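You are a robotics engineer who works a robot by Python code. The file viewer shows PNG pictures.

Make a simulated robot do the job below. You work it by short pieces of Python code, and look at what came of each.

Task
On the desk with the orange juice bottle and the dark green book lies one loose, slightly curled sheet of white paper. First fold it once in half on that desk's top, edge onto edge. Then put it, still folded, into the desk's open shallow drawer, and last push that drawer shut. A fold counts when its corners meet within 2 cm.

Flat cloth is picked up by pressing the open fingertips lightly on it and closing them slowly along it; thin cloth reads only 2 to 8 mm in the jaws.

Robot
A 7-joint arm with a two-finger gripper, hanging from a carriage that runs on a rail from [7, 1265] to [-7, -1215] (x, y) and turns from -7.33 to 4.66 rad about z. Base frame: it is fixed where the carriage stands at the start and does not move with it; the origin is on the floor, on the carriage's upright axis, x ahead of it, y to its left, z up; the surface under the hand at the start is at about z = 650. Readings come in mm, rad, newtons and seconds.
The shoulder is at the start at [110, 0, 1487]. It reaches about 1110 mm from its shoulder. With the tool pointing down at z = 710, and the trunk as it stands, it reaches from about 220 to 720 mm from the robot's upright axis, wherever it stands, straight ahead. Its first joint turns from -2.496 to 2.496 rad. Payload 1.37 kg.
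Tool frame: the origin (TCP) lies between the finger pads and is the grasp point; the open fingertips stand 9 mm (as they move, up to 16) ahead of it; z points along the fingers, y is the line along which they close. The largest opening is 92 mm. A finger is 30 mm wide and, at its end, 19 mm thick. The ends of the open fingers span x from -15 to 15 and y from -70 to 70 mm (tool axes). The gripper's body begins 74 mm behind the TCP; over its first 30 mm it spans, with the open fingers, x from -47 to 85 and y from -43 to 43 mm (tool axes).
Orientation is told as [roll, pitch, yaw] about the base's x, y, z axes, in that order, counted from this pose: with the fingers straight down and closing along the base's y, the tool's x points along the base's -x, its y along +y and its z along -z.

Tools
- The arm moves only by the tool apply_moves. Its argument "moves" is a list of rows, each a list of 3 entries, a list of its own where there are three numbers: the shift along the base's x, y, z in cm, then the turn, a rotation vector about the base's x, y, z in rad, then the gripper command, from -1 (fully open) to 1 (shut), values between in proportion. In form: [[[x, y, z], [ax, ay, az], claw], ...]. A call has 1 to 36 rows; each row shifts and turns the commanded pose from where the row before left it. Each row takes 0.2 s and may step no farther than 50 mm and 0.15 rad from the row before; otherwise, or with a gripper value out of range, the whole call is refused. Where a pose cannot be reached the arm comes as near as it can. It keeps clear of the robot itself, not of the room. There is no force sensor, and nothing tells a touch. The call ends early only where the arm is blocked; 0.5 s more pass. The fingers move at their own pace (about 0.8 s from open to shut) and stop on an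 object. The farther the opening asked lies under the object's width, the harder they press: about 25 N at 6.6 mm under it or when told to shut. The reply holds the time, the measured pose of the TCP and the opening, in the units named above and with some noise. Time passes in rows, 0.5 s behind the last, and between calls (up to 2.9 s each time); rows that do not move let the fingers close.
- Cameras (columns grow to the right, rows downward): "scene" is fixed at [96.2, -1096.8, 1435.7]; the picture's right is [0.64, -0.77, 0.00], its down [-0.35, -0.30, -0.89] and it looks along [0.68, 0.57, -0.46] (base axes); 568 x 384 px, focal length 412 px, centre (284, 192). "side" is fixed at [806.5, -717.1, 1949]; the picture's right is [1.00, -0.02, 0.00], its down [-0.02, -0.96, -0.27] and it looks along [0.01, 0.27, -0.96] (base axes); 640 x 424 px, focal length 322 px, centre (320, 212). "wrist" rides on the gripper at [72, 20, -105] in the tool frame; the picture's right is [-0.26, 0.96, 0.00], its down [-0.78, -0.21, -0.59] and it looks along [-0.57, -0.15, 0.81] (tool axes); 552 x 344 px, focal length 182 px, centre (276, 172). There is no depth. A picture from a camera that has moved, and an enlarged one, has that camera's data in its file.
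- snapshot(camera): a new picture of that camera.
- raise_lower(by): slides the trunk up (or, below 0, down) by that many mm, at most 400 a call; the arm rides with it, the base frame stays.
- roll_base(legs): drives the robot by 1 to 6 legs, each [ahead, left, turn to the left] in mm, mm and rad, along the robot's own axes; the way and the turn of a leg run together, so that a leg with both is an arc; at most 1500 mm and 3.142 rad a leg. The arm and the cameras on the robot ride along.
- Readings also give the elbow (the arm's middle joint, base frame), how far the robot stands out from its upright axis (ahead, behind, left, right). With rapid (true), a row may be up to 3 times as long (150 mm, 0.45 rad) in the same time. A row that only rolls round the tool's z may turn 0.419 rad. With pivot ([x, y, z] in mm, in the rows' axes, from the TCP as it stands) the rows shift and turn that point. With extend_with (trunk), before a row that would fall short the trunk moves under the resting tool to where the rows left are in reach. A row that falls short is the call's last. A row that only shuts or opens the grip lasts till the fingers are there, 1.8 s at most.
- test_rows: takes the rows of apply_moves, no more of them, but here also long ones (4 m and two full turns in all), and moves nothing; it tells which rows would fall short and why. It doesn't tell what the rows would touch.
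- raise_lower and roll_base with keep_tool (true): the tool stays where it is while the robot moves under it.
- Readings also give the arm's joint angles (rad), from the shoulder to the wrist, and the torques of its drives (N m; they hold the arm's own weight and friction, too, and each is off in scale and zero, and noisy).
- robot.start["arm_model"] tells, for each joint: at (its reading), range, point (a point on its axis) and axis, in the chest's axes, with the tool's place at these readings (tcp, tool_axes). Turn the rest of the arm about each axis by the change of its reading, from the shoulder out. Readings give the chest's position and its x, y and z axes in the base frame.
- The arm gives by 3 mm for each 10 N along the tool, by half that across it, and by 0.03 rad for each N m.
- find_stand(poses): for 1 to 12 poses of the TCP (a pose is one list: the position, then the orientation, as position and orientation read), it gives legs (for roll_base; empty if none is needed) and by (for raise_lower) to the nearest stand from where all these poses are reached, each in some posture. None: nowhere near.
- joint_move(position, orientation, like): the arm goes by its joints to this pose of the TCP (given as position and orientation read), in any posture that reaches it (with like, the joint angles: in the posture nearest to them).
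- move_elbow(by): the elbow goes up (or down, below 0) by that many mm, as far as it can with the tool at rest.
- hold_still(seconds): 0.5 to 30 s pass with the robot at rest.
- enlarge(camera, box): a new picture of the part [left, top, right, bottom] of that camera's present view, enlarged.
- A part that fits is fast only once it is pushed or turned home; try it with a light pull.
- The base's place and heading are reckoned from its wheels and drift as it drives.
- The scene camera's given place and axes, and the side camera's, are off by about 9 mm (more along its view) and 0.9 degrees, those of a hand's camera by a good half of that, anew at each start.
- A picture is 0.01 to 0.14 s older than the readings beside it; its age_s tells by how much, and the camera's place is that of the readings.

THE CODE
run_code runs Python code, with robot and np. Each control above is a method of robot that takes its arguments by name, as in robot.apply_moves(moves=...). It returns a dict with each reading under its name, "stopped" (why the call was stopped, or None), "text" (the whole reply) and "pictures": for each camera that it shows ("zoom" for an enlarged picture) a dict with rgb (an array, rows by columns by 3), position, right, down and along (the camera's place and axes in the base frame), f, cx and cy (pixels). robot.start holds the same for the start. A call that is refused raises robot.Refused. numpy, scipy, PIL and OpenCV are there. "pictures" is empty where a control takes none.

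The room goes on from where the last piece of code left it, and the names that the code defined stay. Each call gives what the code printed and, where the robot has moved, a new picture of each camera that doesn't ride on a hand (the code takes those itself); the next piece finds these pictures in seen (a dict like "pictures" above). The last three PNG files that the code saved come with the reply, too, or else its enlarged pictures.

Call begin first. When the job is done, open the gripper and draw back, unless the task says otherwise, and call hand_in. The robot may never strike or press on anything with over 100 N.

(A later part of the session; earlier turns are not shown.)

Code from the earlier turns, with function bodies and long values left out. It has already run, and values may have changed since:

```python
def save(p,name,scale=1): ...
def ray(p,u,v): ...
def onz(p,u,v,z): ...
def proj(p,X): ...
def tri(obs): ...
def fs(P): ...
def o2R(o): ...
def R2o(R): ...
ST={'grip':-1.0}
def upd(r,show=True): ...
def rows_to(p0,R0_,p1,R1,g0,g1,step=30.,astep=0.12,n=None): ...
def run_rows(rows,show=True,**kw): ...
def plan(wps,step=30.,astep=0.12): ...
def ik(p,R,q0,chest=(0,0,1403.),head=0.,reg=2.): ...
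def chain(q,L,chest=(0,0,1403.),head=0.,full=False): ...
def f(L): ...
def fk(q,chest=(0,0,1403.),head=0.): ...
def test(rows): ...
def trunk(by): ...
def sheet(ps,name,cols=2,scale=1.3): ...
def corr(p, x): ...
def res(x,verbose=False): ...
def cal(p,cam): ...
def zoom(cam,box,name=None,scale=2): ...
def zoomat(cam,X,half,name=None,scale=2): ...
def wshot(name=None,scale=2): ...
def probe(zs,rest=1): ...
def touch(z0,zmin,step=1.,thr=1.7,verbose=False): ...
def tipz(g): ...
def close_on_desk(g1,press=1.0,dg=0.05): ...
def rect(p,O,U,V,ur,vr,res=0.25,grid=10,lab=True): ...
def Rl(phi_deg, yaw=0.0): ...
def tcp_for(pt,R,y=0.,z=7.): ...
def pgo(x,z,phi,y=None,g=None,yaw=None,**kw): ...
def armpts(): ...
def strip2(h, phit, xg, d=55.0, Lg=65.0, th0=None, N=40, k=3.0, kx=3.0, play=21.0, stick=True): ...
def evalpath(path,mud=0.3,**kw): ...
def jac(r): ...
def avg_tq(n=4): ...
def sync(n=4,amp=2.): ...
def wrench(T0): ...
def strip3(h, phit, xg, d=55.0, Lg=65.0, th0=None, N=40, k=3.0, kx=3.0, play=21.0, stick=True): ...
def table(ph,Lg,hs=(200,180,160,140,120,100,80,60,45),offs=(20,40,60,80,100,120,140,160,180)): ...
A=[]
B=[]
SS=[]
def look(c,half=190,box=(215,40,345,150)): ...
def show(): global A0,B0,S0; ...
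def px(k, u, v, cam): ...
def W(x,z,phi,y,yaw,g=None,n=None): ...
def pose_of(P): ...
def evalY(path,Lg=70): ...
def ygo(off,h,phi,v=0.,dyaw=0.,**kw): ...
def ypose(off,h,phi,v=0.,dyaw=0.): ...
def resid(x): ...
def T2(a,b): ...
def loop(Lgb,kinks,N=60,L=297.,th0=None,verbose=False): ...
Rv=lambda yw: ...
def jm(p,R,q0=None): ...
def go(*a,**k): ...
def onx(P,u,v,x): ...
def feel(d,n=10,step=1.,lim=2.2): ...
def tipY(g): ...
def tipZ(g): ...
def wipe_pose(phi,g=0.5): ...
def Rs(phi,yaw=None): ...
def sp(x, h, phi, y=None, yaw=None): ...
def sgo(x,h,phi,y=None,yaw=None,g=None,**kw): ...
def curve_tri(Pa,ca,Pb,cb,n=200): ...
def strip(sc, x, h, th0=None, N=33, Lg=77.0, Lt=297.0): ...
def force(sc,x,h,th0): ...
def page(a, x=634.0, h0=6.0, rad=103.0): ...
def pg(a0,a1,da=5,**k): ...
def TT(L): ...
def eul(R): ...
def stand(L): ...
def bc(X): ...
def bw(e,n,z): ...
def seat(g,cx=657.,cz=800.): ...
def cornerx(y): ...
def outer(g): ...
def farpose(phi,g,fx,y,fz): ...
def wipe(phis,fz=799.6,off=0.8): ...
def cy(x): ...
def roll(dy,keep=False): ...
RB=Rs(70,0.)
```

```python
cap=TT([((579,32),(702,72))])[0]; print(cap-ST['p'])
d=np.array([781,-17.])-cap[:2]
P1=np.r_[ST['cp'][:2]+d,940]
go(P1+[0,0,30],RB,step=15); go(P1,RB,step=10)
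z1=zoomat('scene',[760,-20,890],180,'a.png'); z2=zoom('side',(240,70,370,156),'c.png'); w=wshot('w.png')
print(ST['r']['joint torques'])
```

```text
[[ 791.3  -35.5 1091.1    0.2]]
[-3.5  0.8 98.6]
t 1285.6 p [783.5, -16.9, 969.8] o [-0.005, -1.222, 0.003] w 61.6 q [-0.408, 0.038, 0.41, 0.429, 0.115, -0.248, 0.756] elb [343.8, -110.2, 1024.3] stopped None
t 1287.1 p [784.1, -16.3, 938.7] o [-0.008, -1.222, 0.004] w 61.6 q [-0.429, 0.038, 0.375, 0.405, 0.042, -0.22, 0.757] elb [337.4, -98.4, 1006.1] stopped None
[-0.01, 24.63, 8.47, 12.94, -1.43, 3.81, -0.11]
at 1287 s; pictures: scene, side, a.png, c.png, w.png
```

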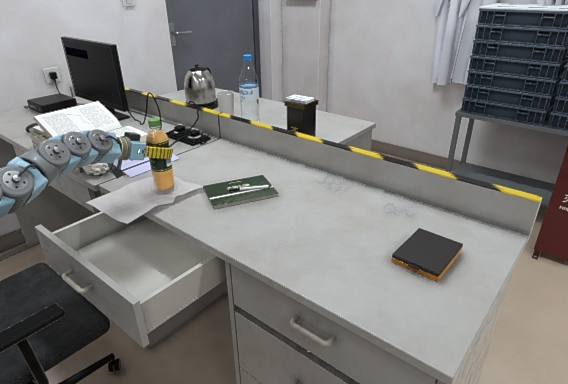

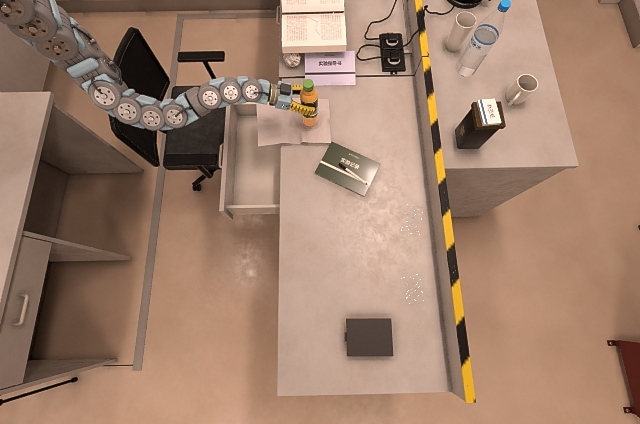

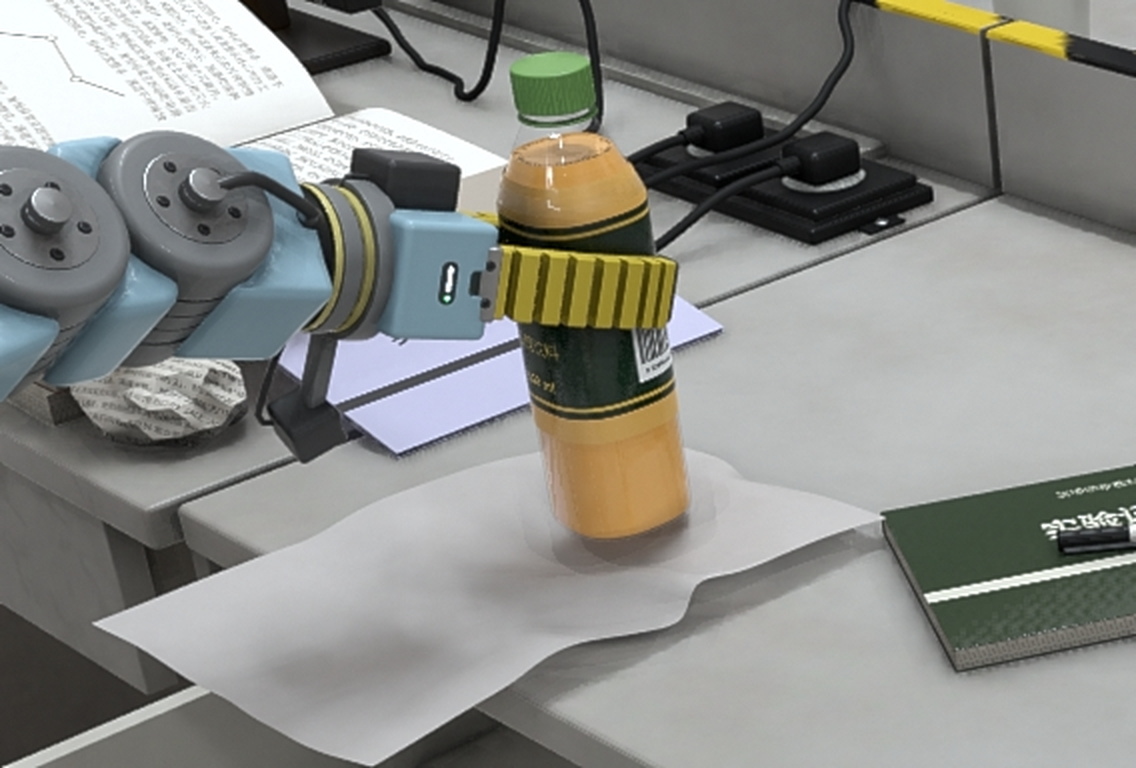

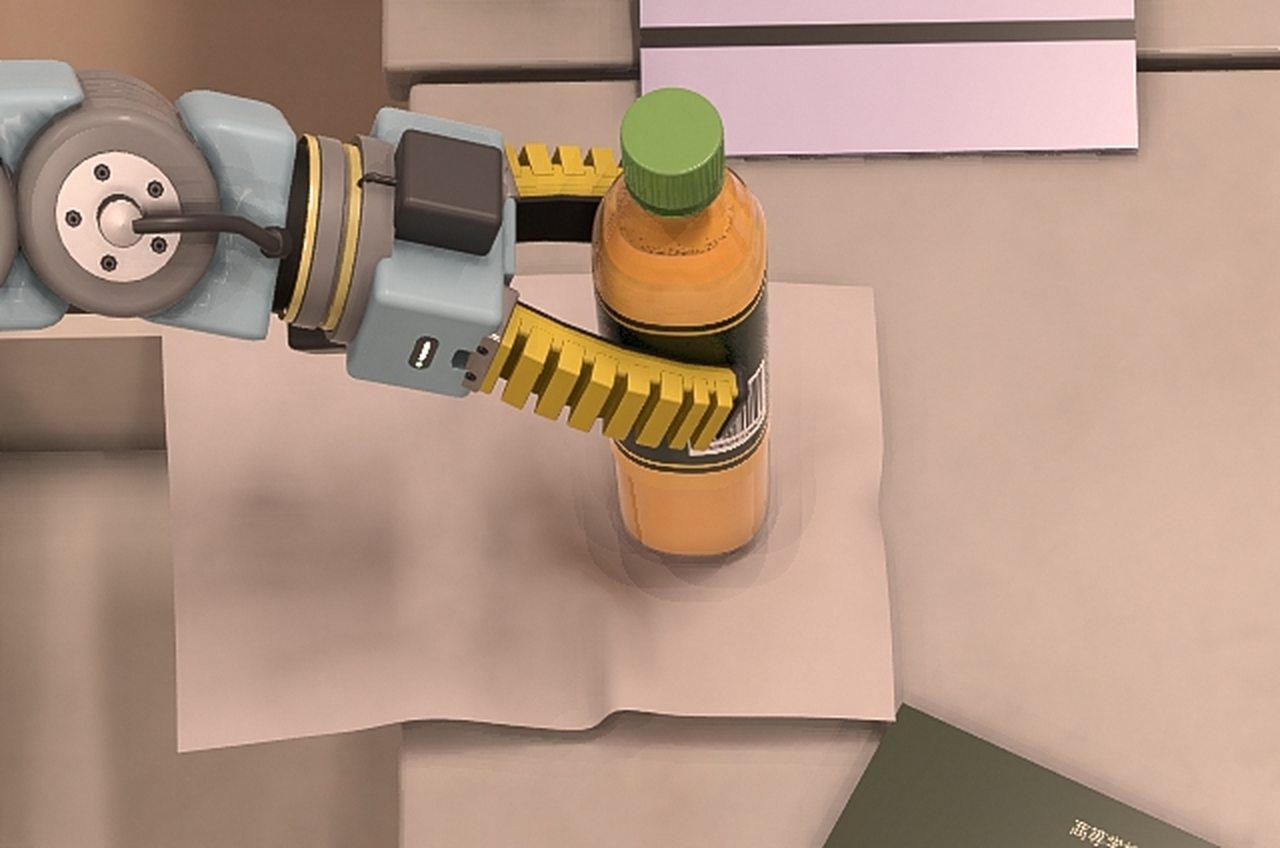

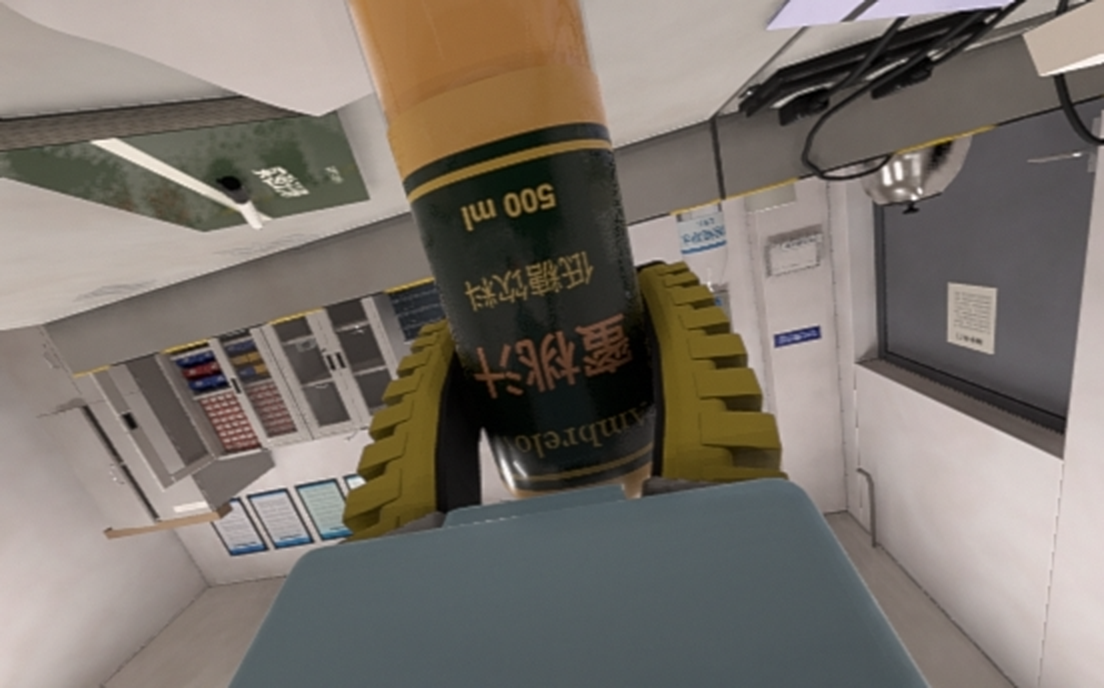

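```python
for z in (935,932,930,928.5,927.5):
    go(np.r_[P1[:2],z],RB,n=2,show=False); print(z,ST['p'],ST['r']['joint torques'])
z1=zoomat('scene',[760,-20,890],180,'a.png'); z2=zoom('side',(240,70,370,156),'c.png')
```

```text
935 [784.5 -16.  935.3] [-0.03, 25.16, 8.44, 13.56, -1.51, 4.04, -0.05]
932 [784.1 -18.4 930.3] [-0.01, 24.96, 8.44, 14.06, -1.54, 3.91, -0.09]
930 [783.9 -17.4 929.5] [-0.11, 24.33, 8.97, 13.11, -1.47, 3.94, -0.03]
928.5 [784.2 -18.2 927.9] [0.21, 25.37, 8.96, 13.96, -1.43, 3.99, -0.03]
927.5 [784.1 -18.1 926.6] [0.48, 25.08, 8.48, 13.34, -1.55, 3.81, -0.01]
at 1292 s; pictures: scene, side, a.png, c.png
```

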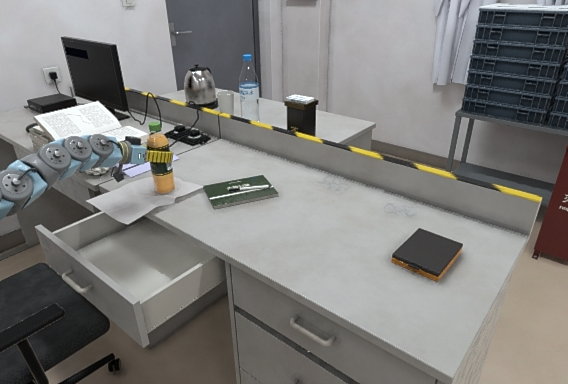

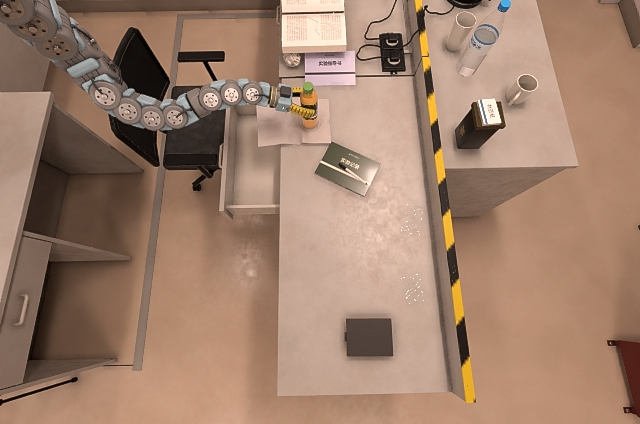

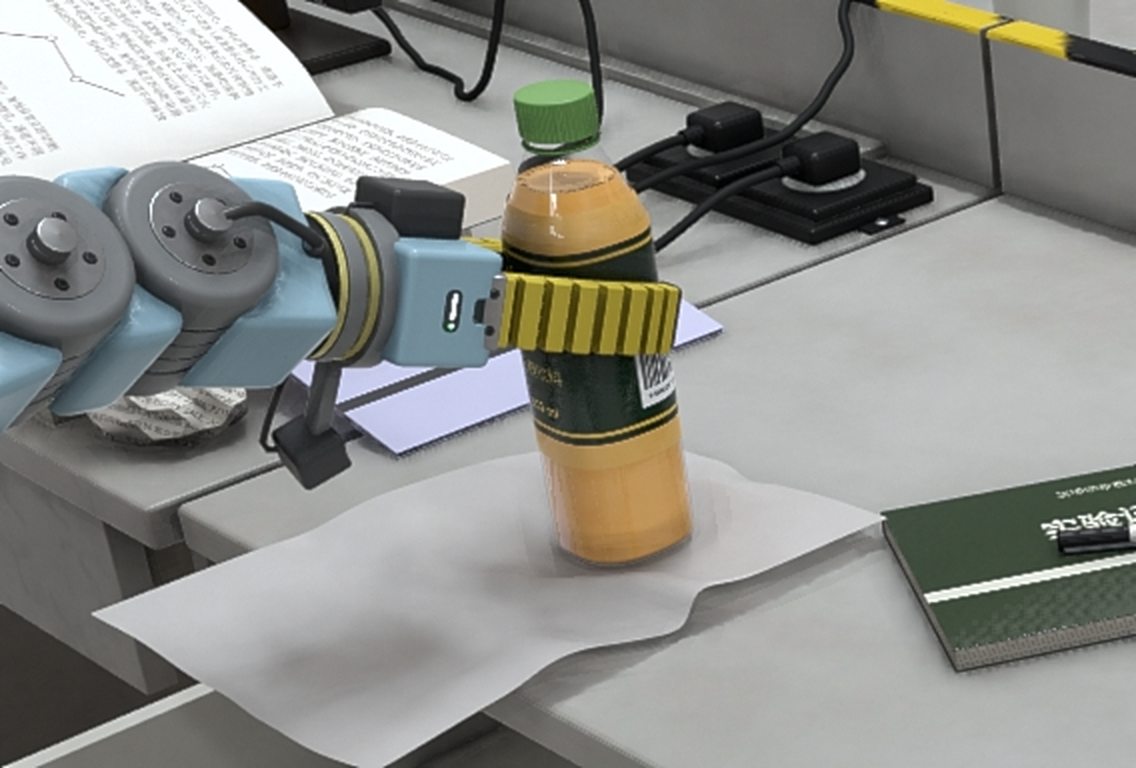

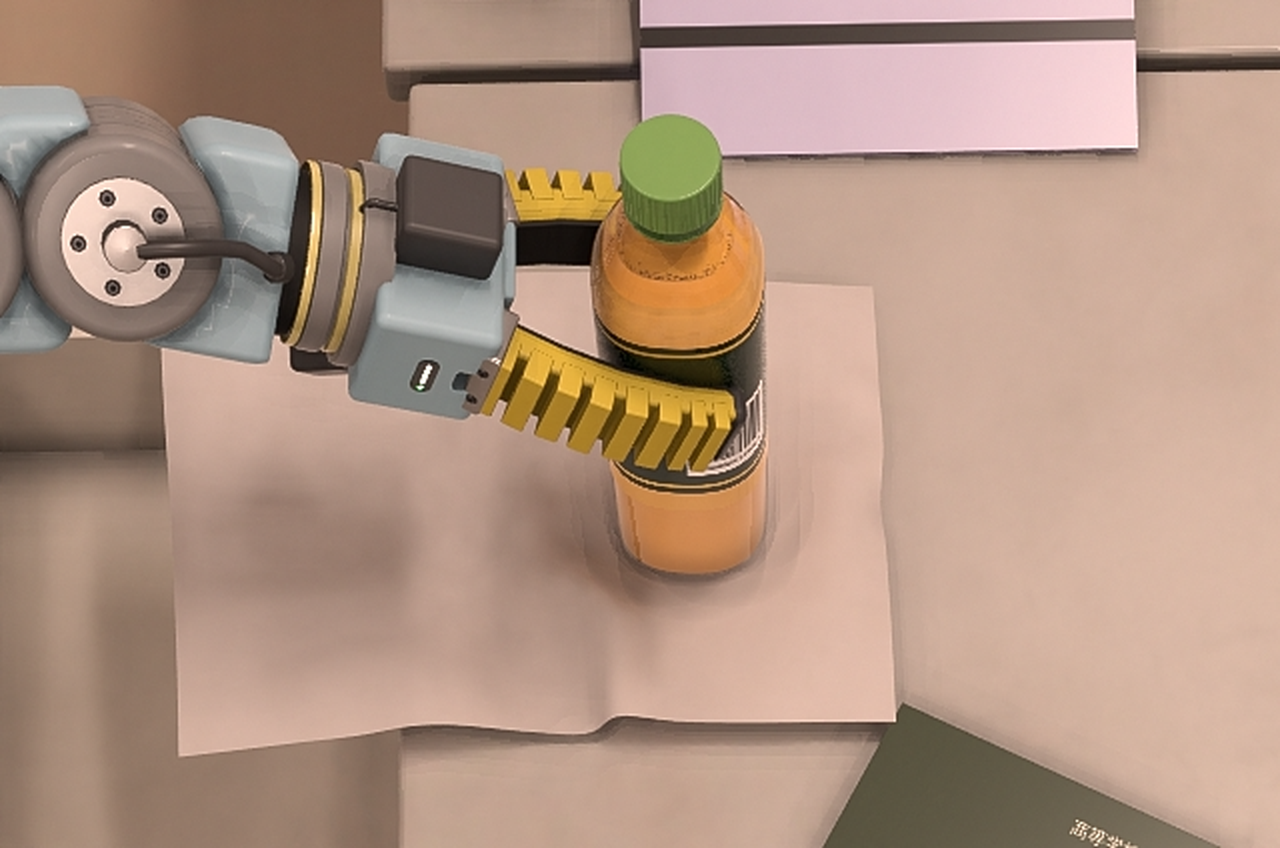

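```python
for z in (926.5,925.5,924.5,923.5,922.5,921.5):
    go(np.r_[P1[:2],z],RB,n=1,show=False); tq=ST['r']['joint torques']; print(z,ST['p'],tq)
    if tq[5]<1.8: break
z1=zoomat('scene',[760,-20,890],180,'a.png')
```

```text
926.5 [783.  -16.6 926.4] [0.64, 22.35, 8.42, 10.86, -1.22, 2.85, -0.02]
925.5 [782.9 -16.6 926.4] [0.29, 21.83, 7.91, 10.24, -1.28, 2.93, -0.05]
924.5 [783.5 -17.  926. ] [-0.1, 12.94, 4.8, 4.27, -0.75, 0.84, 0.12]
at 1294 s; pictures: scene, side, a.png
```

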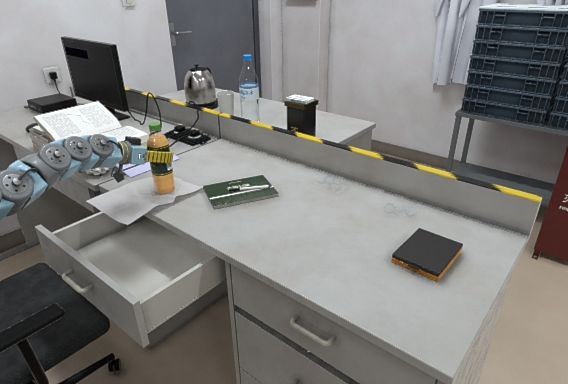

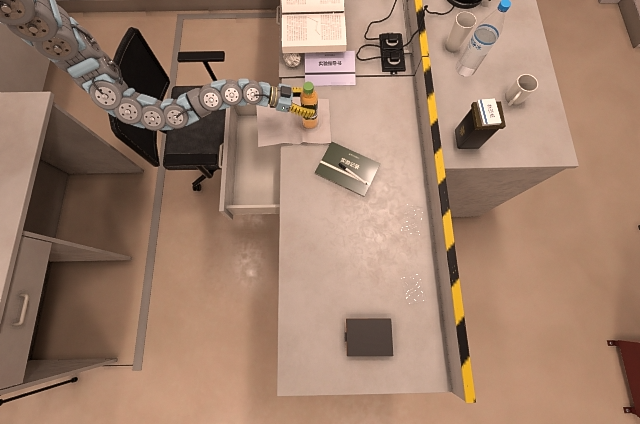

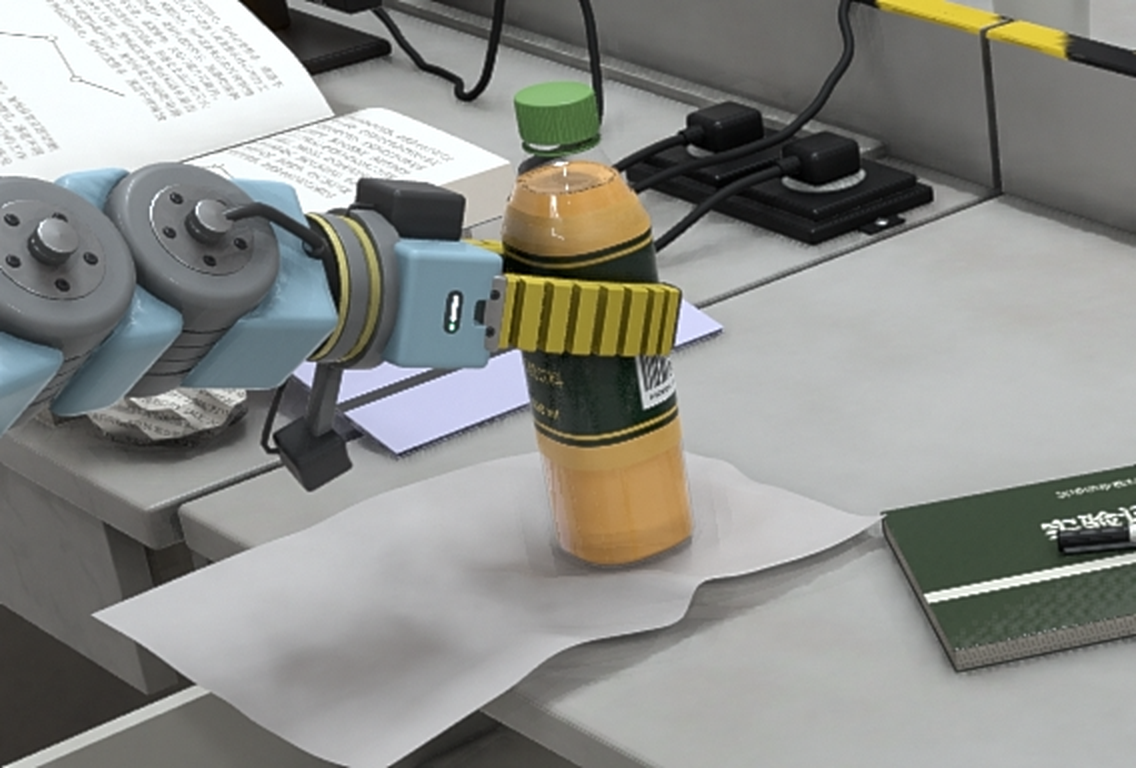

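```python
go(g=-0.3,n=2); go(g=-0.5,n=2)
A.clear();B.clear();SS.clear()
for i in range(4):
    look([760,-20,890],180,(240,70,370,156)); r=robot.hold_still(seconds=1.0); print(r['joint torques'])
show()
```

```text
t 1294.9 p [782.9, -16.9, 924.6] o [0.014, -1.22, -0.016] w 60.9 q [-0.429, 0.037, 0.358, 0.394, 0.009, -0.206, 0.761] elb [332.5, -96.8, 998.5] stopped None
t 1295.9 p [784.1, -16.2, 923.5] o [0.012, -1.221, -0.016] w 69.9 q [-0.429, 0.037, 0.356, 0.394, 0.005, -0.204, 0.761] elb [334.2, -95.8, 999.6] stopped None
[0.14, 14.26, 5.64, 4.33, -0.83, 0.74, -0.08]
[0.16, 13.94, 5.77, 4.23, -0.87, 0.79, -0.05]
[0.13, 13.61, 5.66, 4.67, -0.86, 0.73, -0.07]
[0.19, 14.39, 5.63, 4.45, -0.84, 0.73, -0.06]
at 1300 s; pictures: scene, side, a.png, b.png, c.png
```

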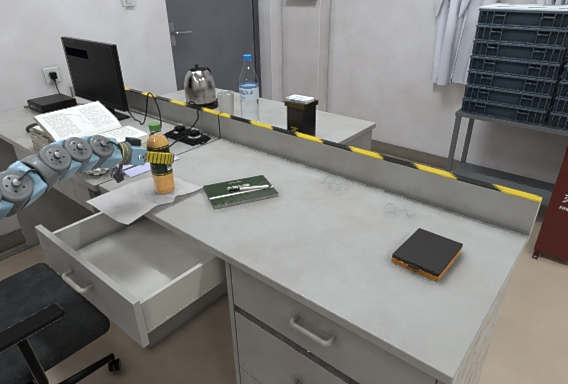

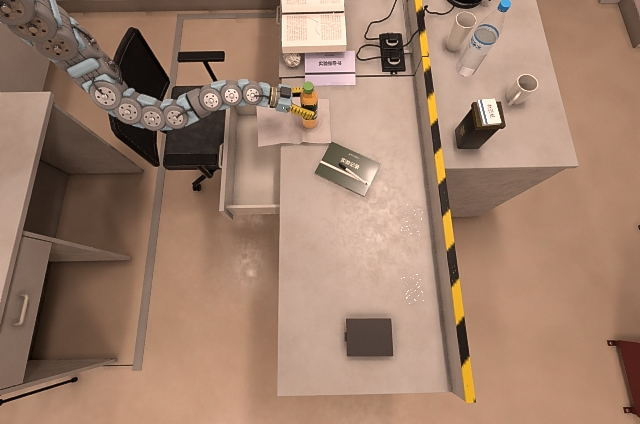

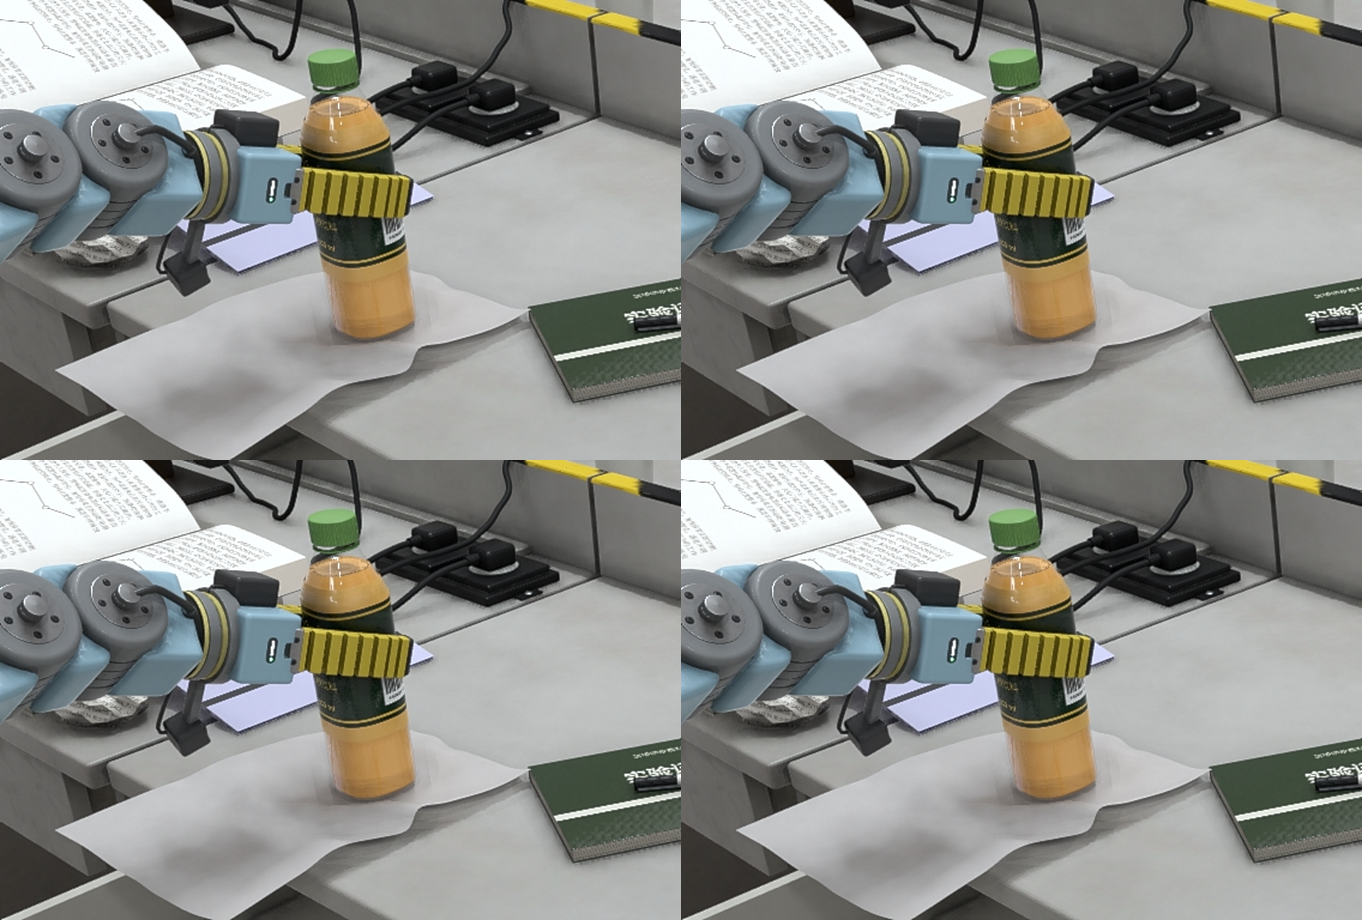

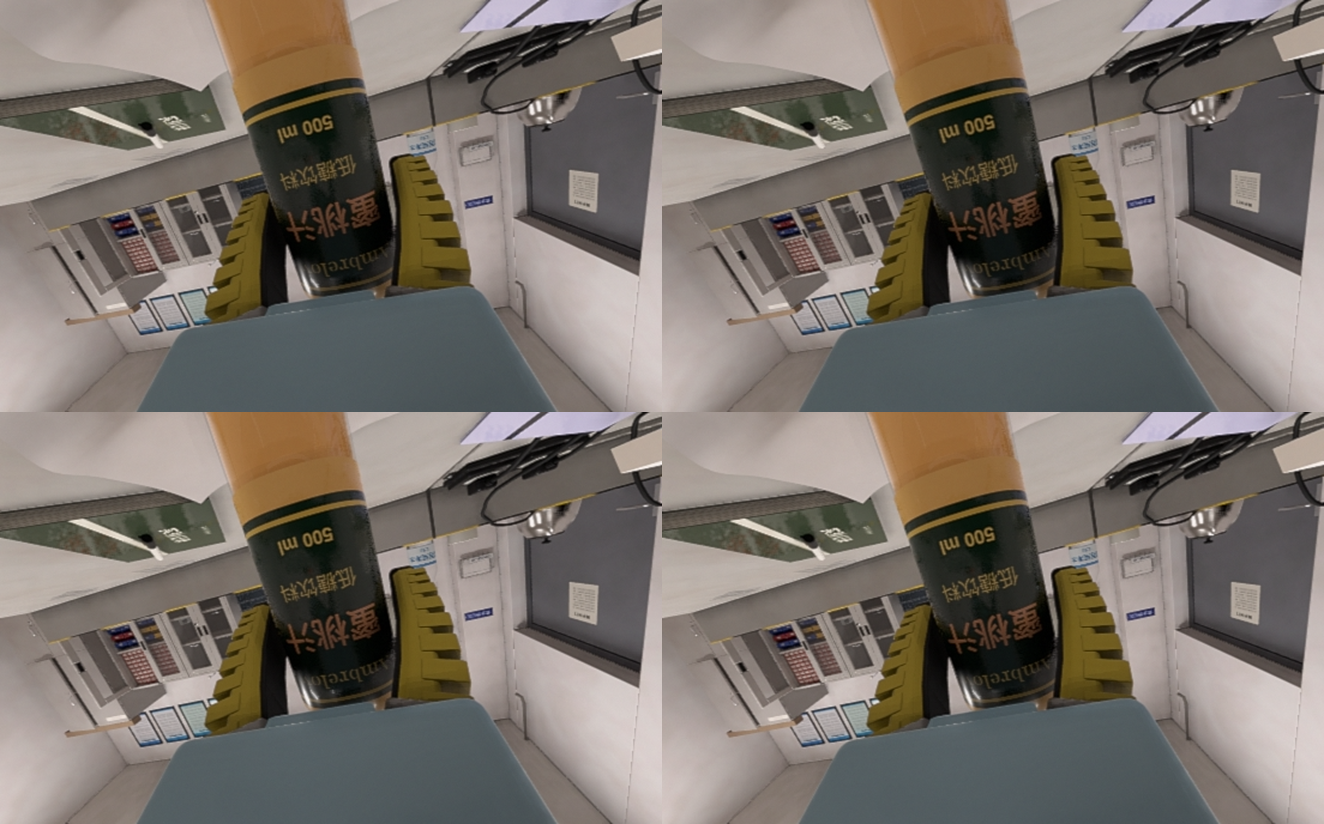

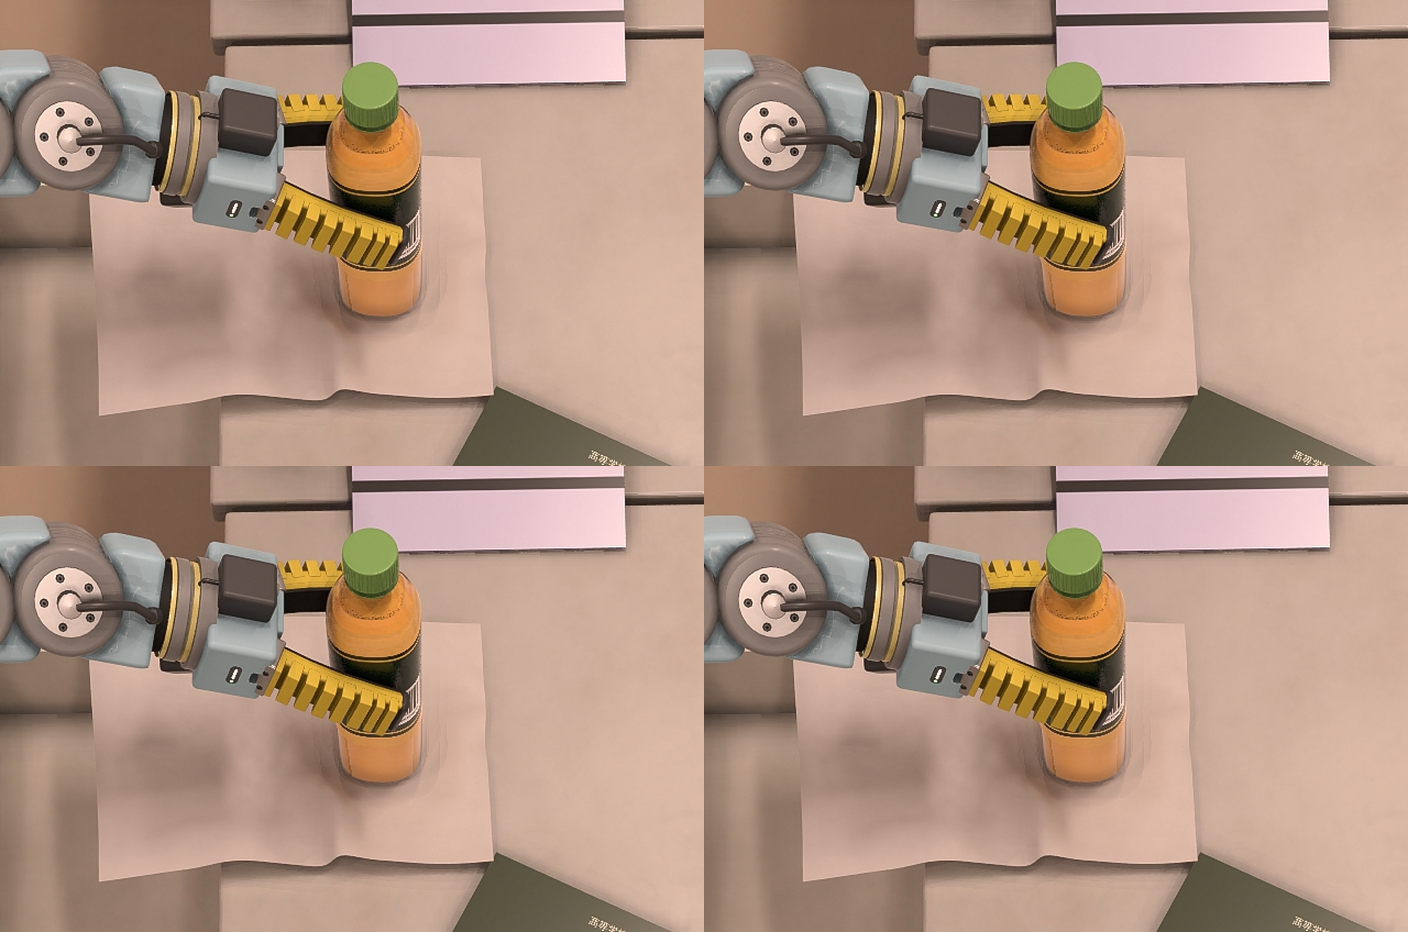

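```python
BP=dict(cp=ST['cp'].copy(),p=ST['p'].copy())
go(g=-1,n=3)
go([660,-17,940],RB,step=20)
go([600,-17,1020],Rs(55,0.))
z1=zoomat('scene',[720,-20,815],150,'a.png'); z2=zoom('side',(245,85,345,151),'c.png'); w=wshot('w.png')
```

```text
t 1301.3 p [784.5, -16.4, 923.8] o [0.014, -1.219, -0.015] w 92.1 q [-0.429, 0.037, 0.356, 0.393, 0.007, -0.204, 0.761] elb [334.2, -95.8, 999.6] stopped None
t 1303.3 p [660.0, -19.2, 940.8] o [0.012, -1.22, -0.012] w 92.1 q [-0.227, -0.072, 0.368, 0.538, -0.063, -0.272, 0.848] elb [227.6, -128.0, 993.8] stopped None
TEST: would fall short: row 3, 4 (row 3: joint 4 at its end (1 is at the shoulder); short by 12.0 mm and 0.035 rad; the last pose is in reach with the trunk moved by 100.0 mm; with extend_with the robot looks for a place from which the rows are in reach)
Traceback (most recent call last):
  File "code217", line 4, in <module>
    go([600,-17,1020],Rs(55,0.))
    ~~^^^^^^^^^^^^^^^^^^^^^^^^^^
  File "code110", line 4, in go
    if ST.get('bad'): raise RuntimeError('move refused or stopped')
                      ^^^^^^^^^^^^^^^^^^^^^^^^^^^^^^^^^^^^^^^^^^^^^
RuntimeError: move refused or stopped
at 1303 s; pictures: scene, side
```

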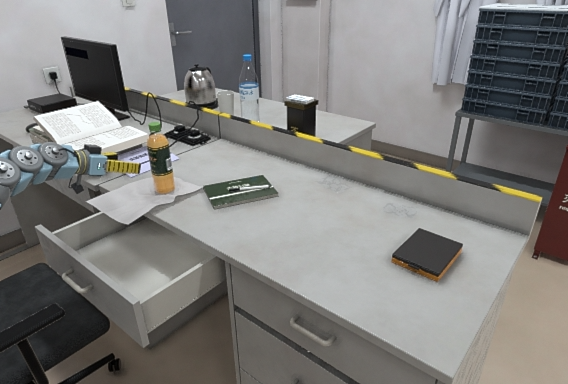

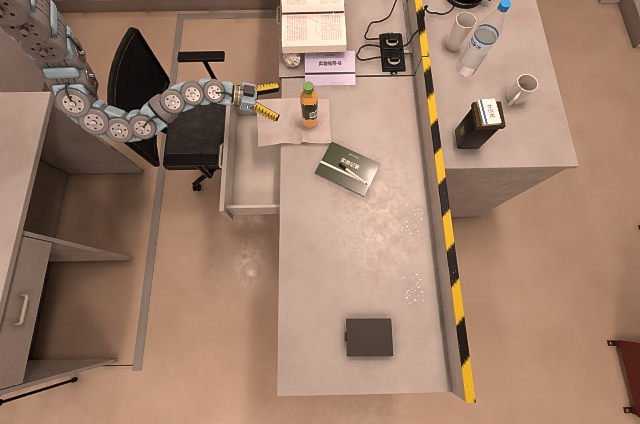

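```python
trunk(70)
go([570,-17,1000],Rs(65,0.))
jm([570,-17,1000],Rs(65,0.),[0,-0.1,0,0.55,0,-0.3,0.]); sync()
z1=zoomat('scene',[720,-20,815],150,'a.png'); z2=zoom('side',(245,85,345,151),'c.png'); w=wshot('w.png')
```

```text
t 1305.0 p [659.4, -18.1, 940.1] o [0.012, -1.222, -0.014] w 92.1 q [-0.311, -0.07, 0.267, 0.469, -0.279, -0.199, 0.871] elb [214.0, -102.4, 1025.3] stopped None
[-1.0, -17.1, 1475.9] [-392.0, 189.0]
t 1306.4 p [572.7, -16.3, 999.6] o [-0.015, -1.135, 0.017] w 92.1 q [-0.066, -0.138, 0.417, 0.614, -0.01, -0.309, 0.848] elb [158.1, -141.8, 1074.5] stopped None
like [-0.03 -0.14 -0.01  0.61 -0.01 -0.3   0.  ] 0.0
t 1308.7 p [569.8, -17.3, 999.8] o [-0.002, -1.13, 0.001] w 92.1 q [-0.038, -0.14, -0.003, 0.614, -0.016, -0.302, 0.01] elb [129.5, -16.1, 1031.4] stopped None
sync [0.425 0.175 0.5  ] [0.432 0.415 0.354] [-0.001  0.    -0.004]
at 1311 s; pictures: scene, side, a.png, c.png, w.png
```

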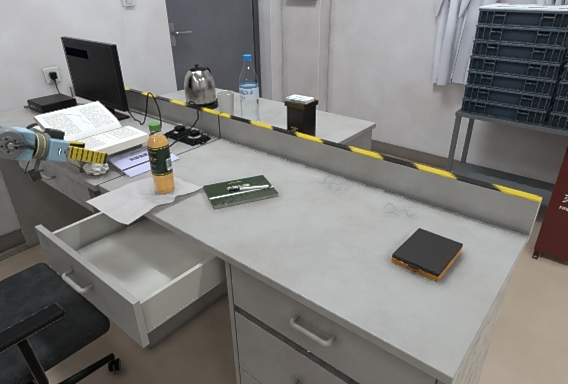

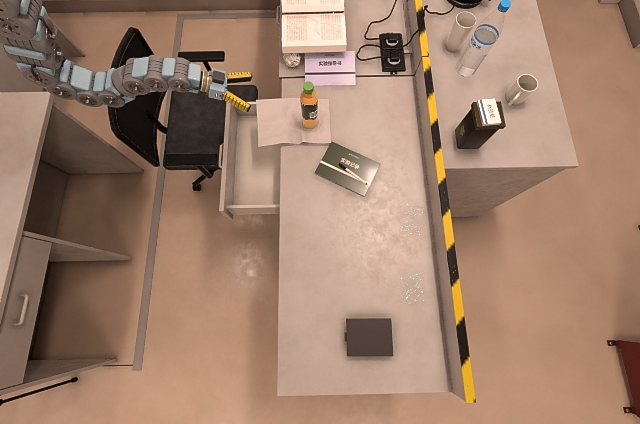

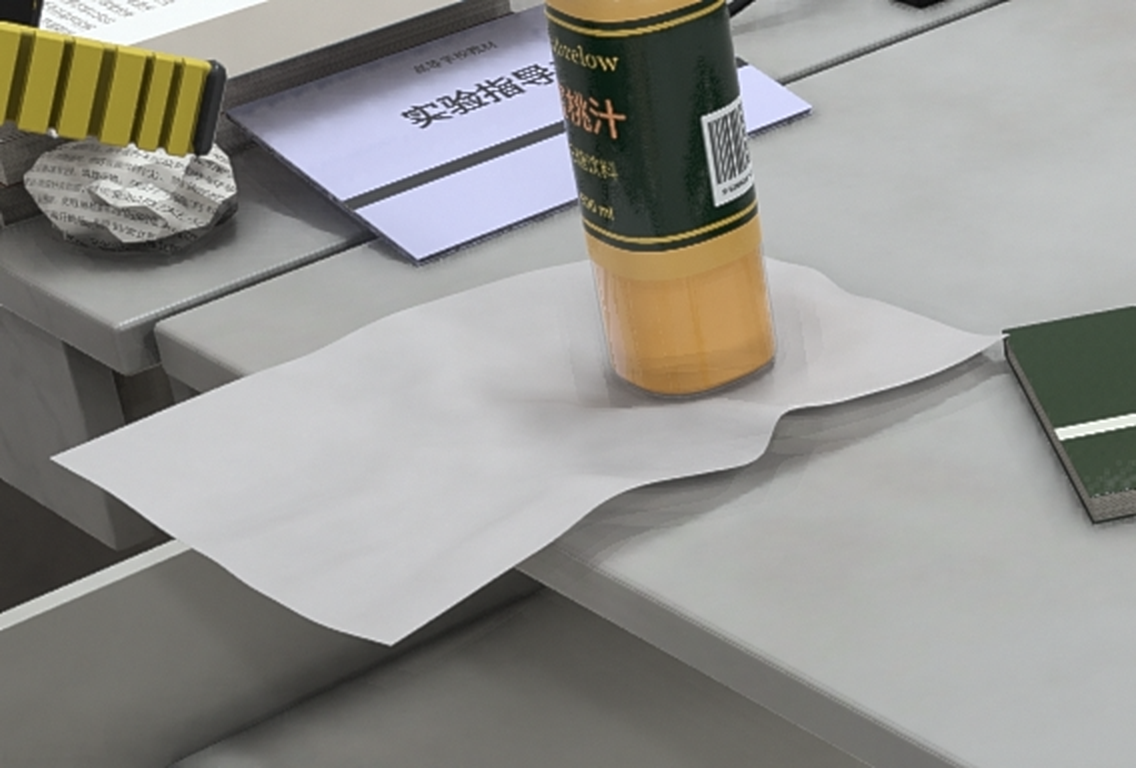

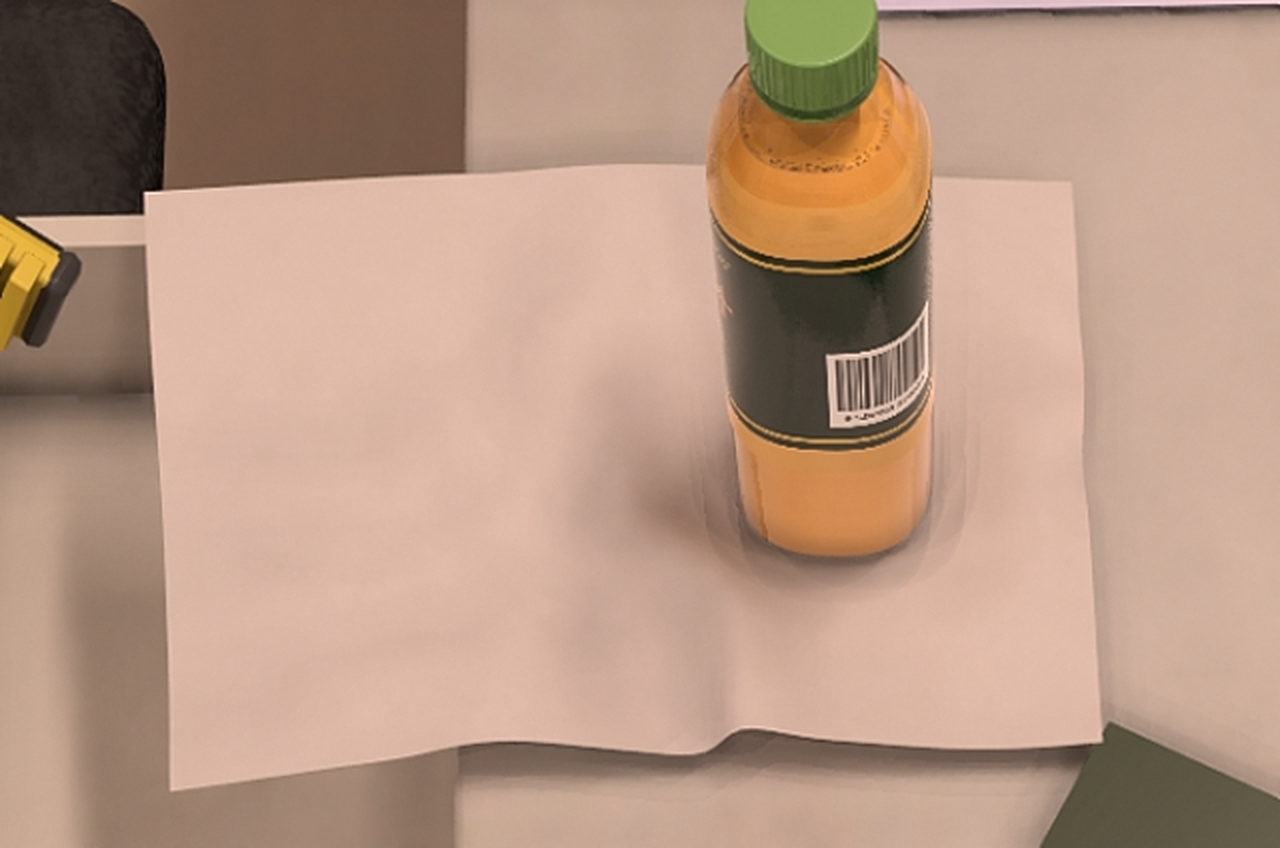

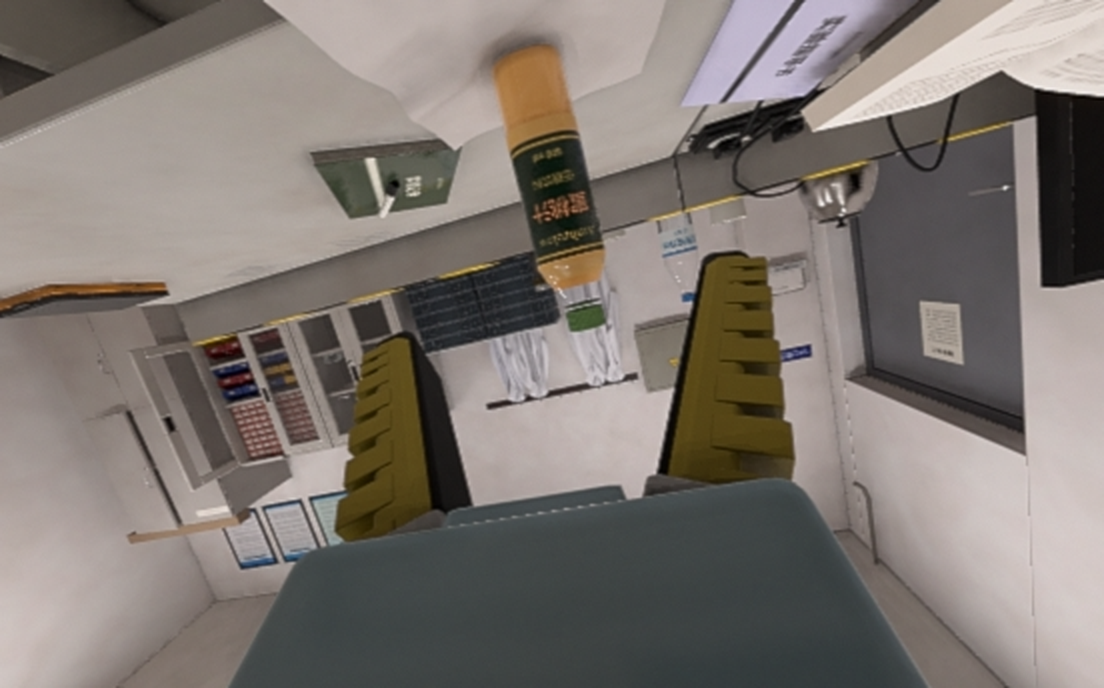

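```python
C3=TT([((50,458),(145,192)),((392,645),(171,791)),((1003,337),(1102,742))])
FL=onz(z2,1072/2,182/2,798); print(FL)
print('desk edge',onz(z2,466/2,100/2,800),onz(z2,456/2,820/2,800))
E=curve_tri(z1,[(392,645),(470,598),(540,555),(585,518),(620,493),(660,481),(710,473),(750,462),(768,448),(777,420),(792,409),(840,402),(890,387),(940,368),(975,352),(1003,337)],z2,[(171,791),(250,780),(350,766),(420,754),(470,744),(520,742),(580,747),(650,753),(695,754),(715,746),(732,732),(750,728),(800,736),(860,744),(930,748),(1000,748),(1050,746),(1102,742)])
print(E)
```

```text
[[ 562.1   79.8  817.1    0.2]
 [ 574.5 -125.9  808.9    0.4]
 [ 858.7 -116.5  809.9    1.8]]
[857.066  88.627 798.   ]
desk edge [661.652 123.17  800.   ] [ 660.429 -133.3    800.   ]
[[ 574.5 -125.9  808.9    0.4]
 [ 598.4 -122.7  809.2    0.4]
 [ 629.4 -120.3  811.7    0.2]
 [ 651.3 -119.   815.7    0.2]
 [ 666.6 -116.9  817.8    0.4]
 [ 682.1 -117.6  819.6    0.2]
 [ 700.2 -118.4  816.3    0.4]
 [ 720.7 -117.4  810.5    0.6]
 [ 734.7 -118.2  810.1    0.2]
 [ 740.8 -115.2  809.2    0. ]
 [ 745.7 -108.   804.5    0.2]
 [ 752.  -114.9  819.7    0.2]
 [ 767.2 -117.3  818.3    0. ]
 [ 785.3 -118.9  815.3    0. ]
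 [ 806.4 -119.3  812.8    0.4]
 [ 827.9 -119.2  811.5    0.4]
 [ 843.1 -118.7  811.     0.4]
 [ 858.7 -116.5  809.9    1.8]]
at 1311 s; pictures: none, as the robot has not moved
```

```python
YD=0.03
RD=Rs(35,YD)
go([660,-19,900],RD,g=-0.6)
go([728,-19,850],RD,step=20)
z1=zoomat('scene',[720,-20,850],150,'a.png'); z2=zoom('side',(245,75,345,141),'c.png'); w=wshot('w.png')
print(ST['r']['joint torques'],ST['r']['chest position'])
```

```text
t 1313.0 p [661.4, -18.7, 900.2] o [0.005, -0.614, 0.029] w 74.0 q [-0.019, 0.026, 0.016, 0.494, 0.054, -0.48, -0.019] elb [299.7, -28.0, 1043.6] stopped None
t 1314.5 p [728.7, -18.2, 848.4] o [0.005, -0.613, 0.03] w 74.0 q [-0.031, 0.096, 0.016, 0.374, 0.052, -0.389, -0.03] elb [353.3, -25.7, 1044.6] stopped None
[0.53, 17.11, -0.33, 5.54, 0.07, 0.65, -0.09] [-1.1, -17.1, 1476.4]
at 1314 s; pictures: scene, side, a.png, c.png, w.png
```

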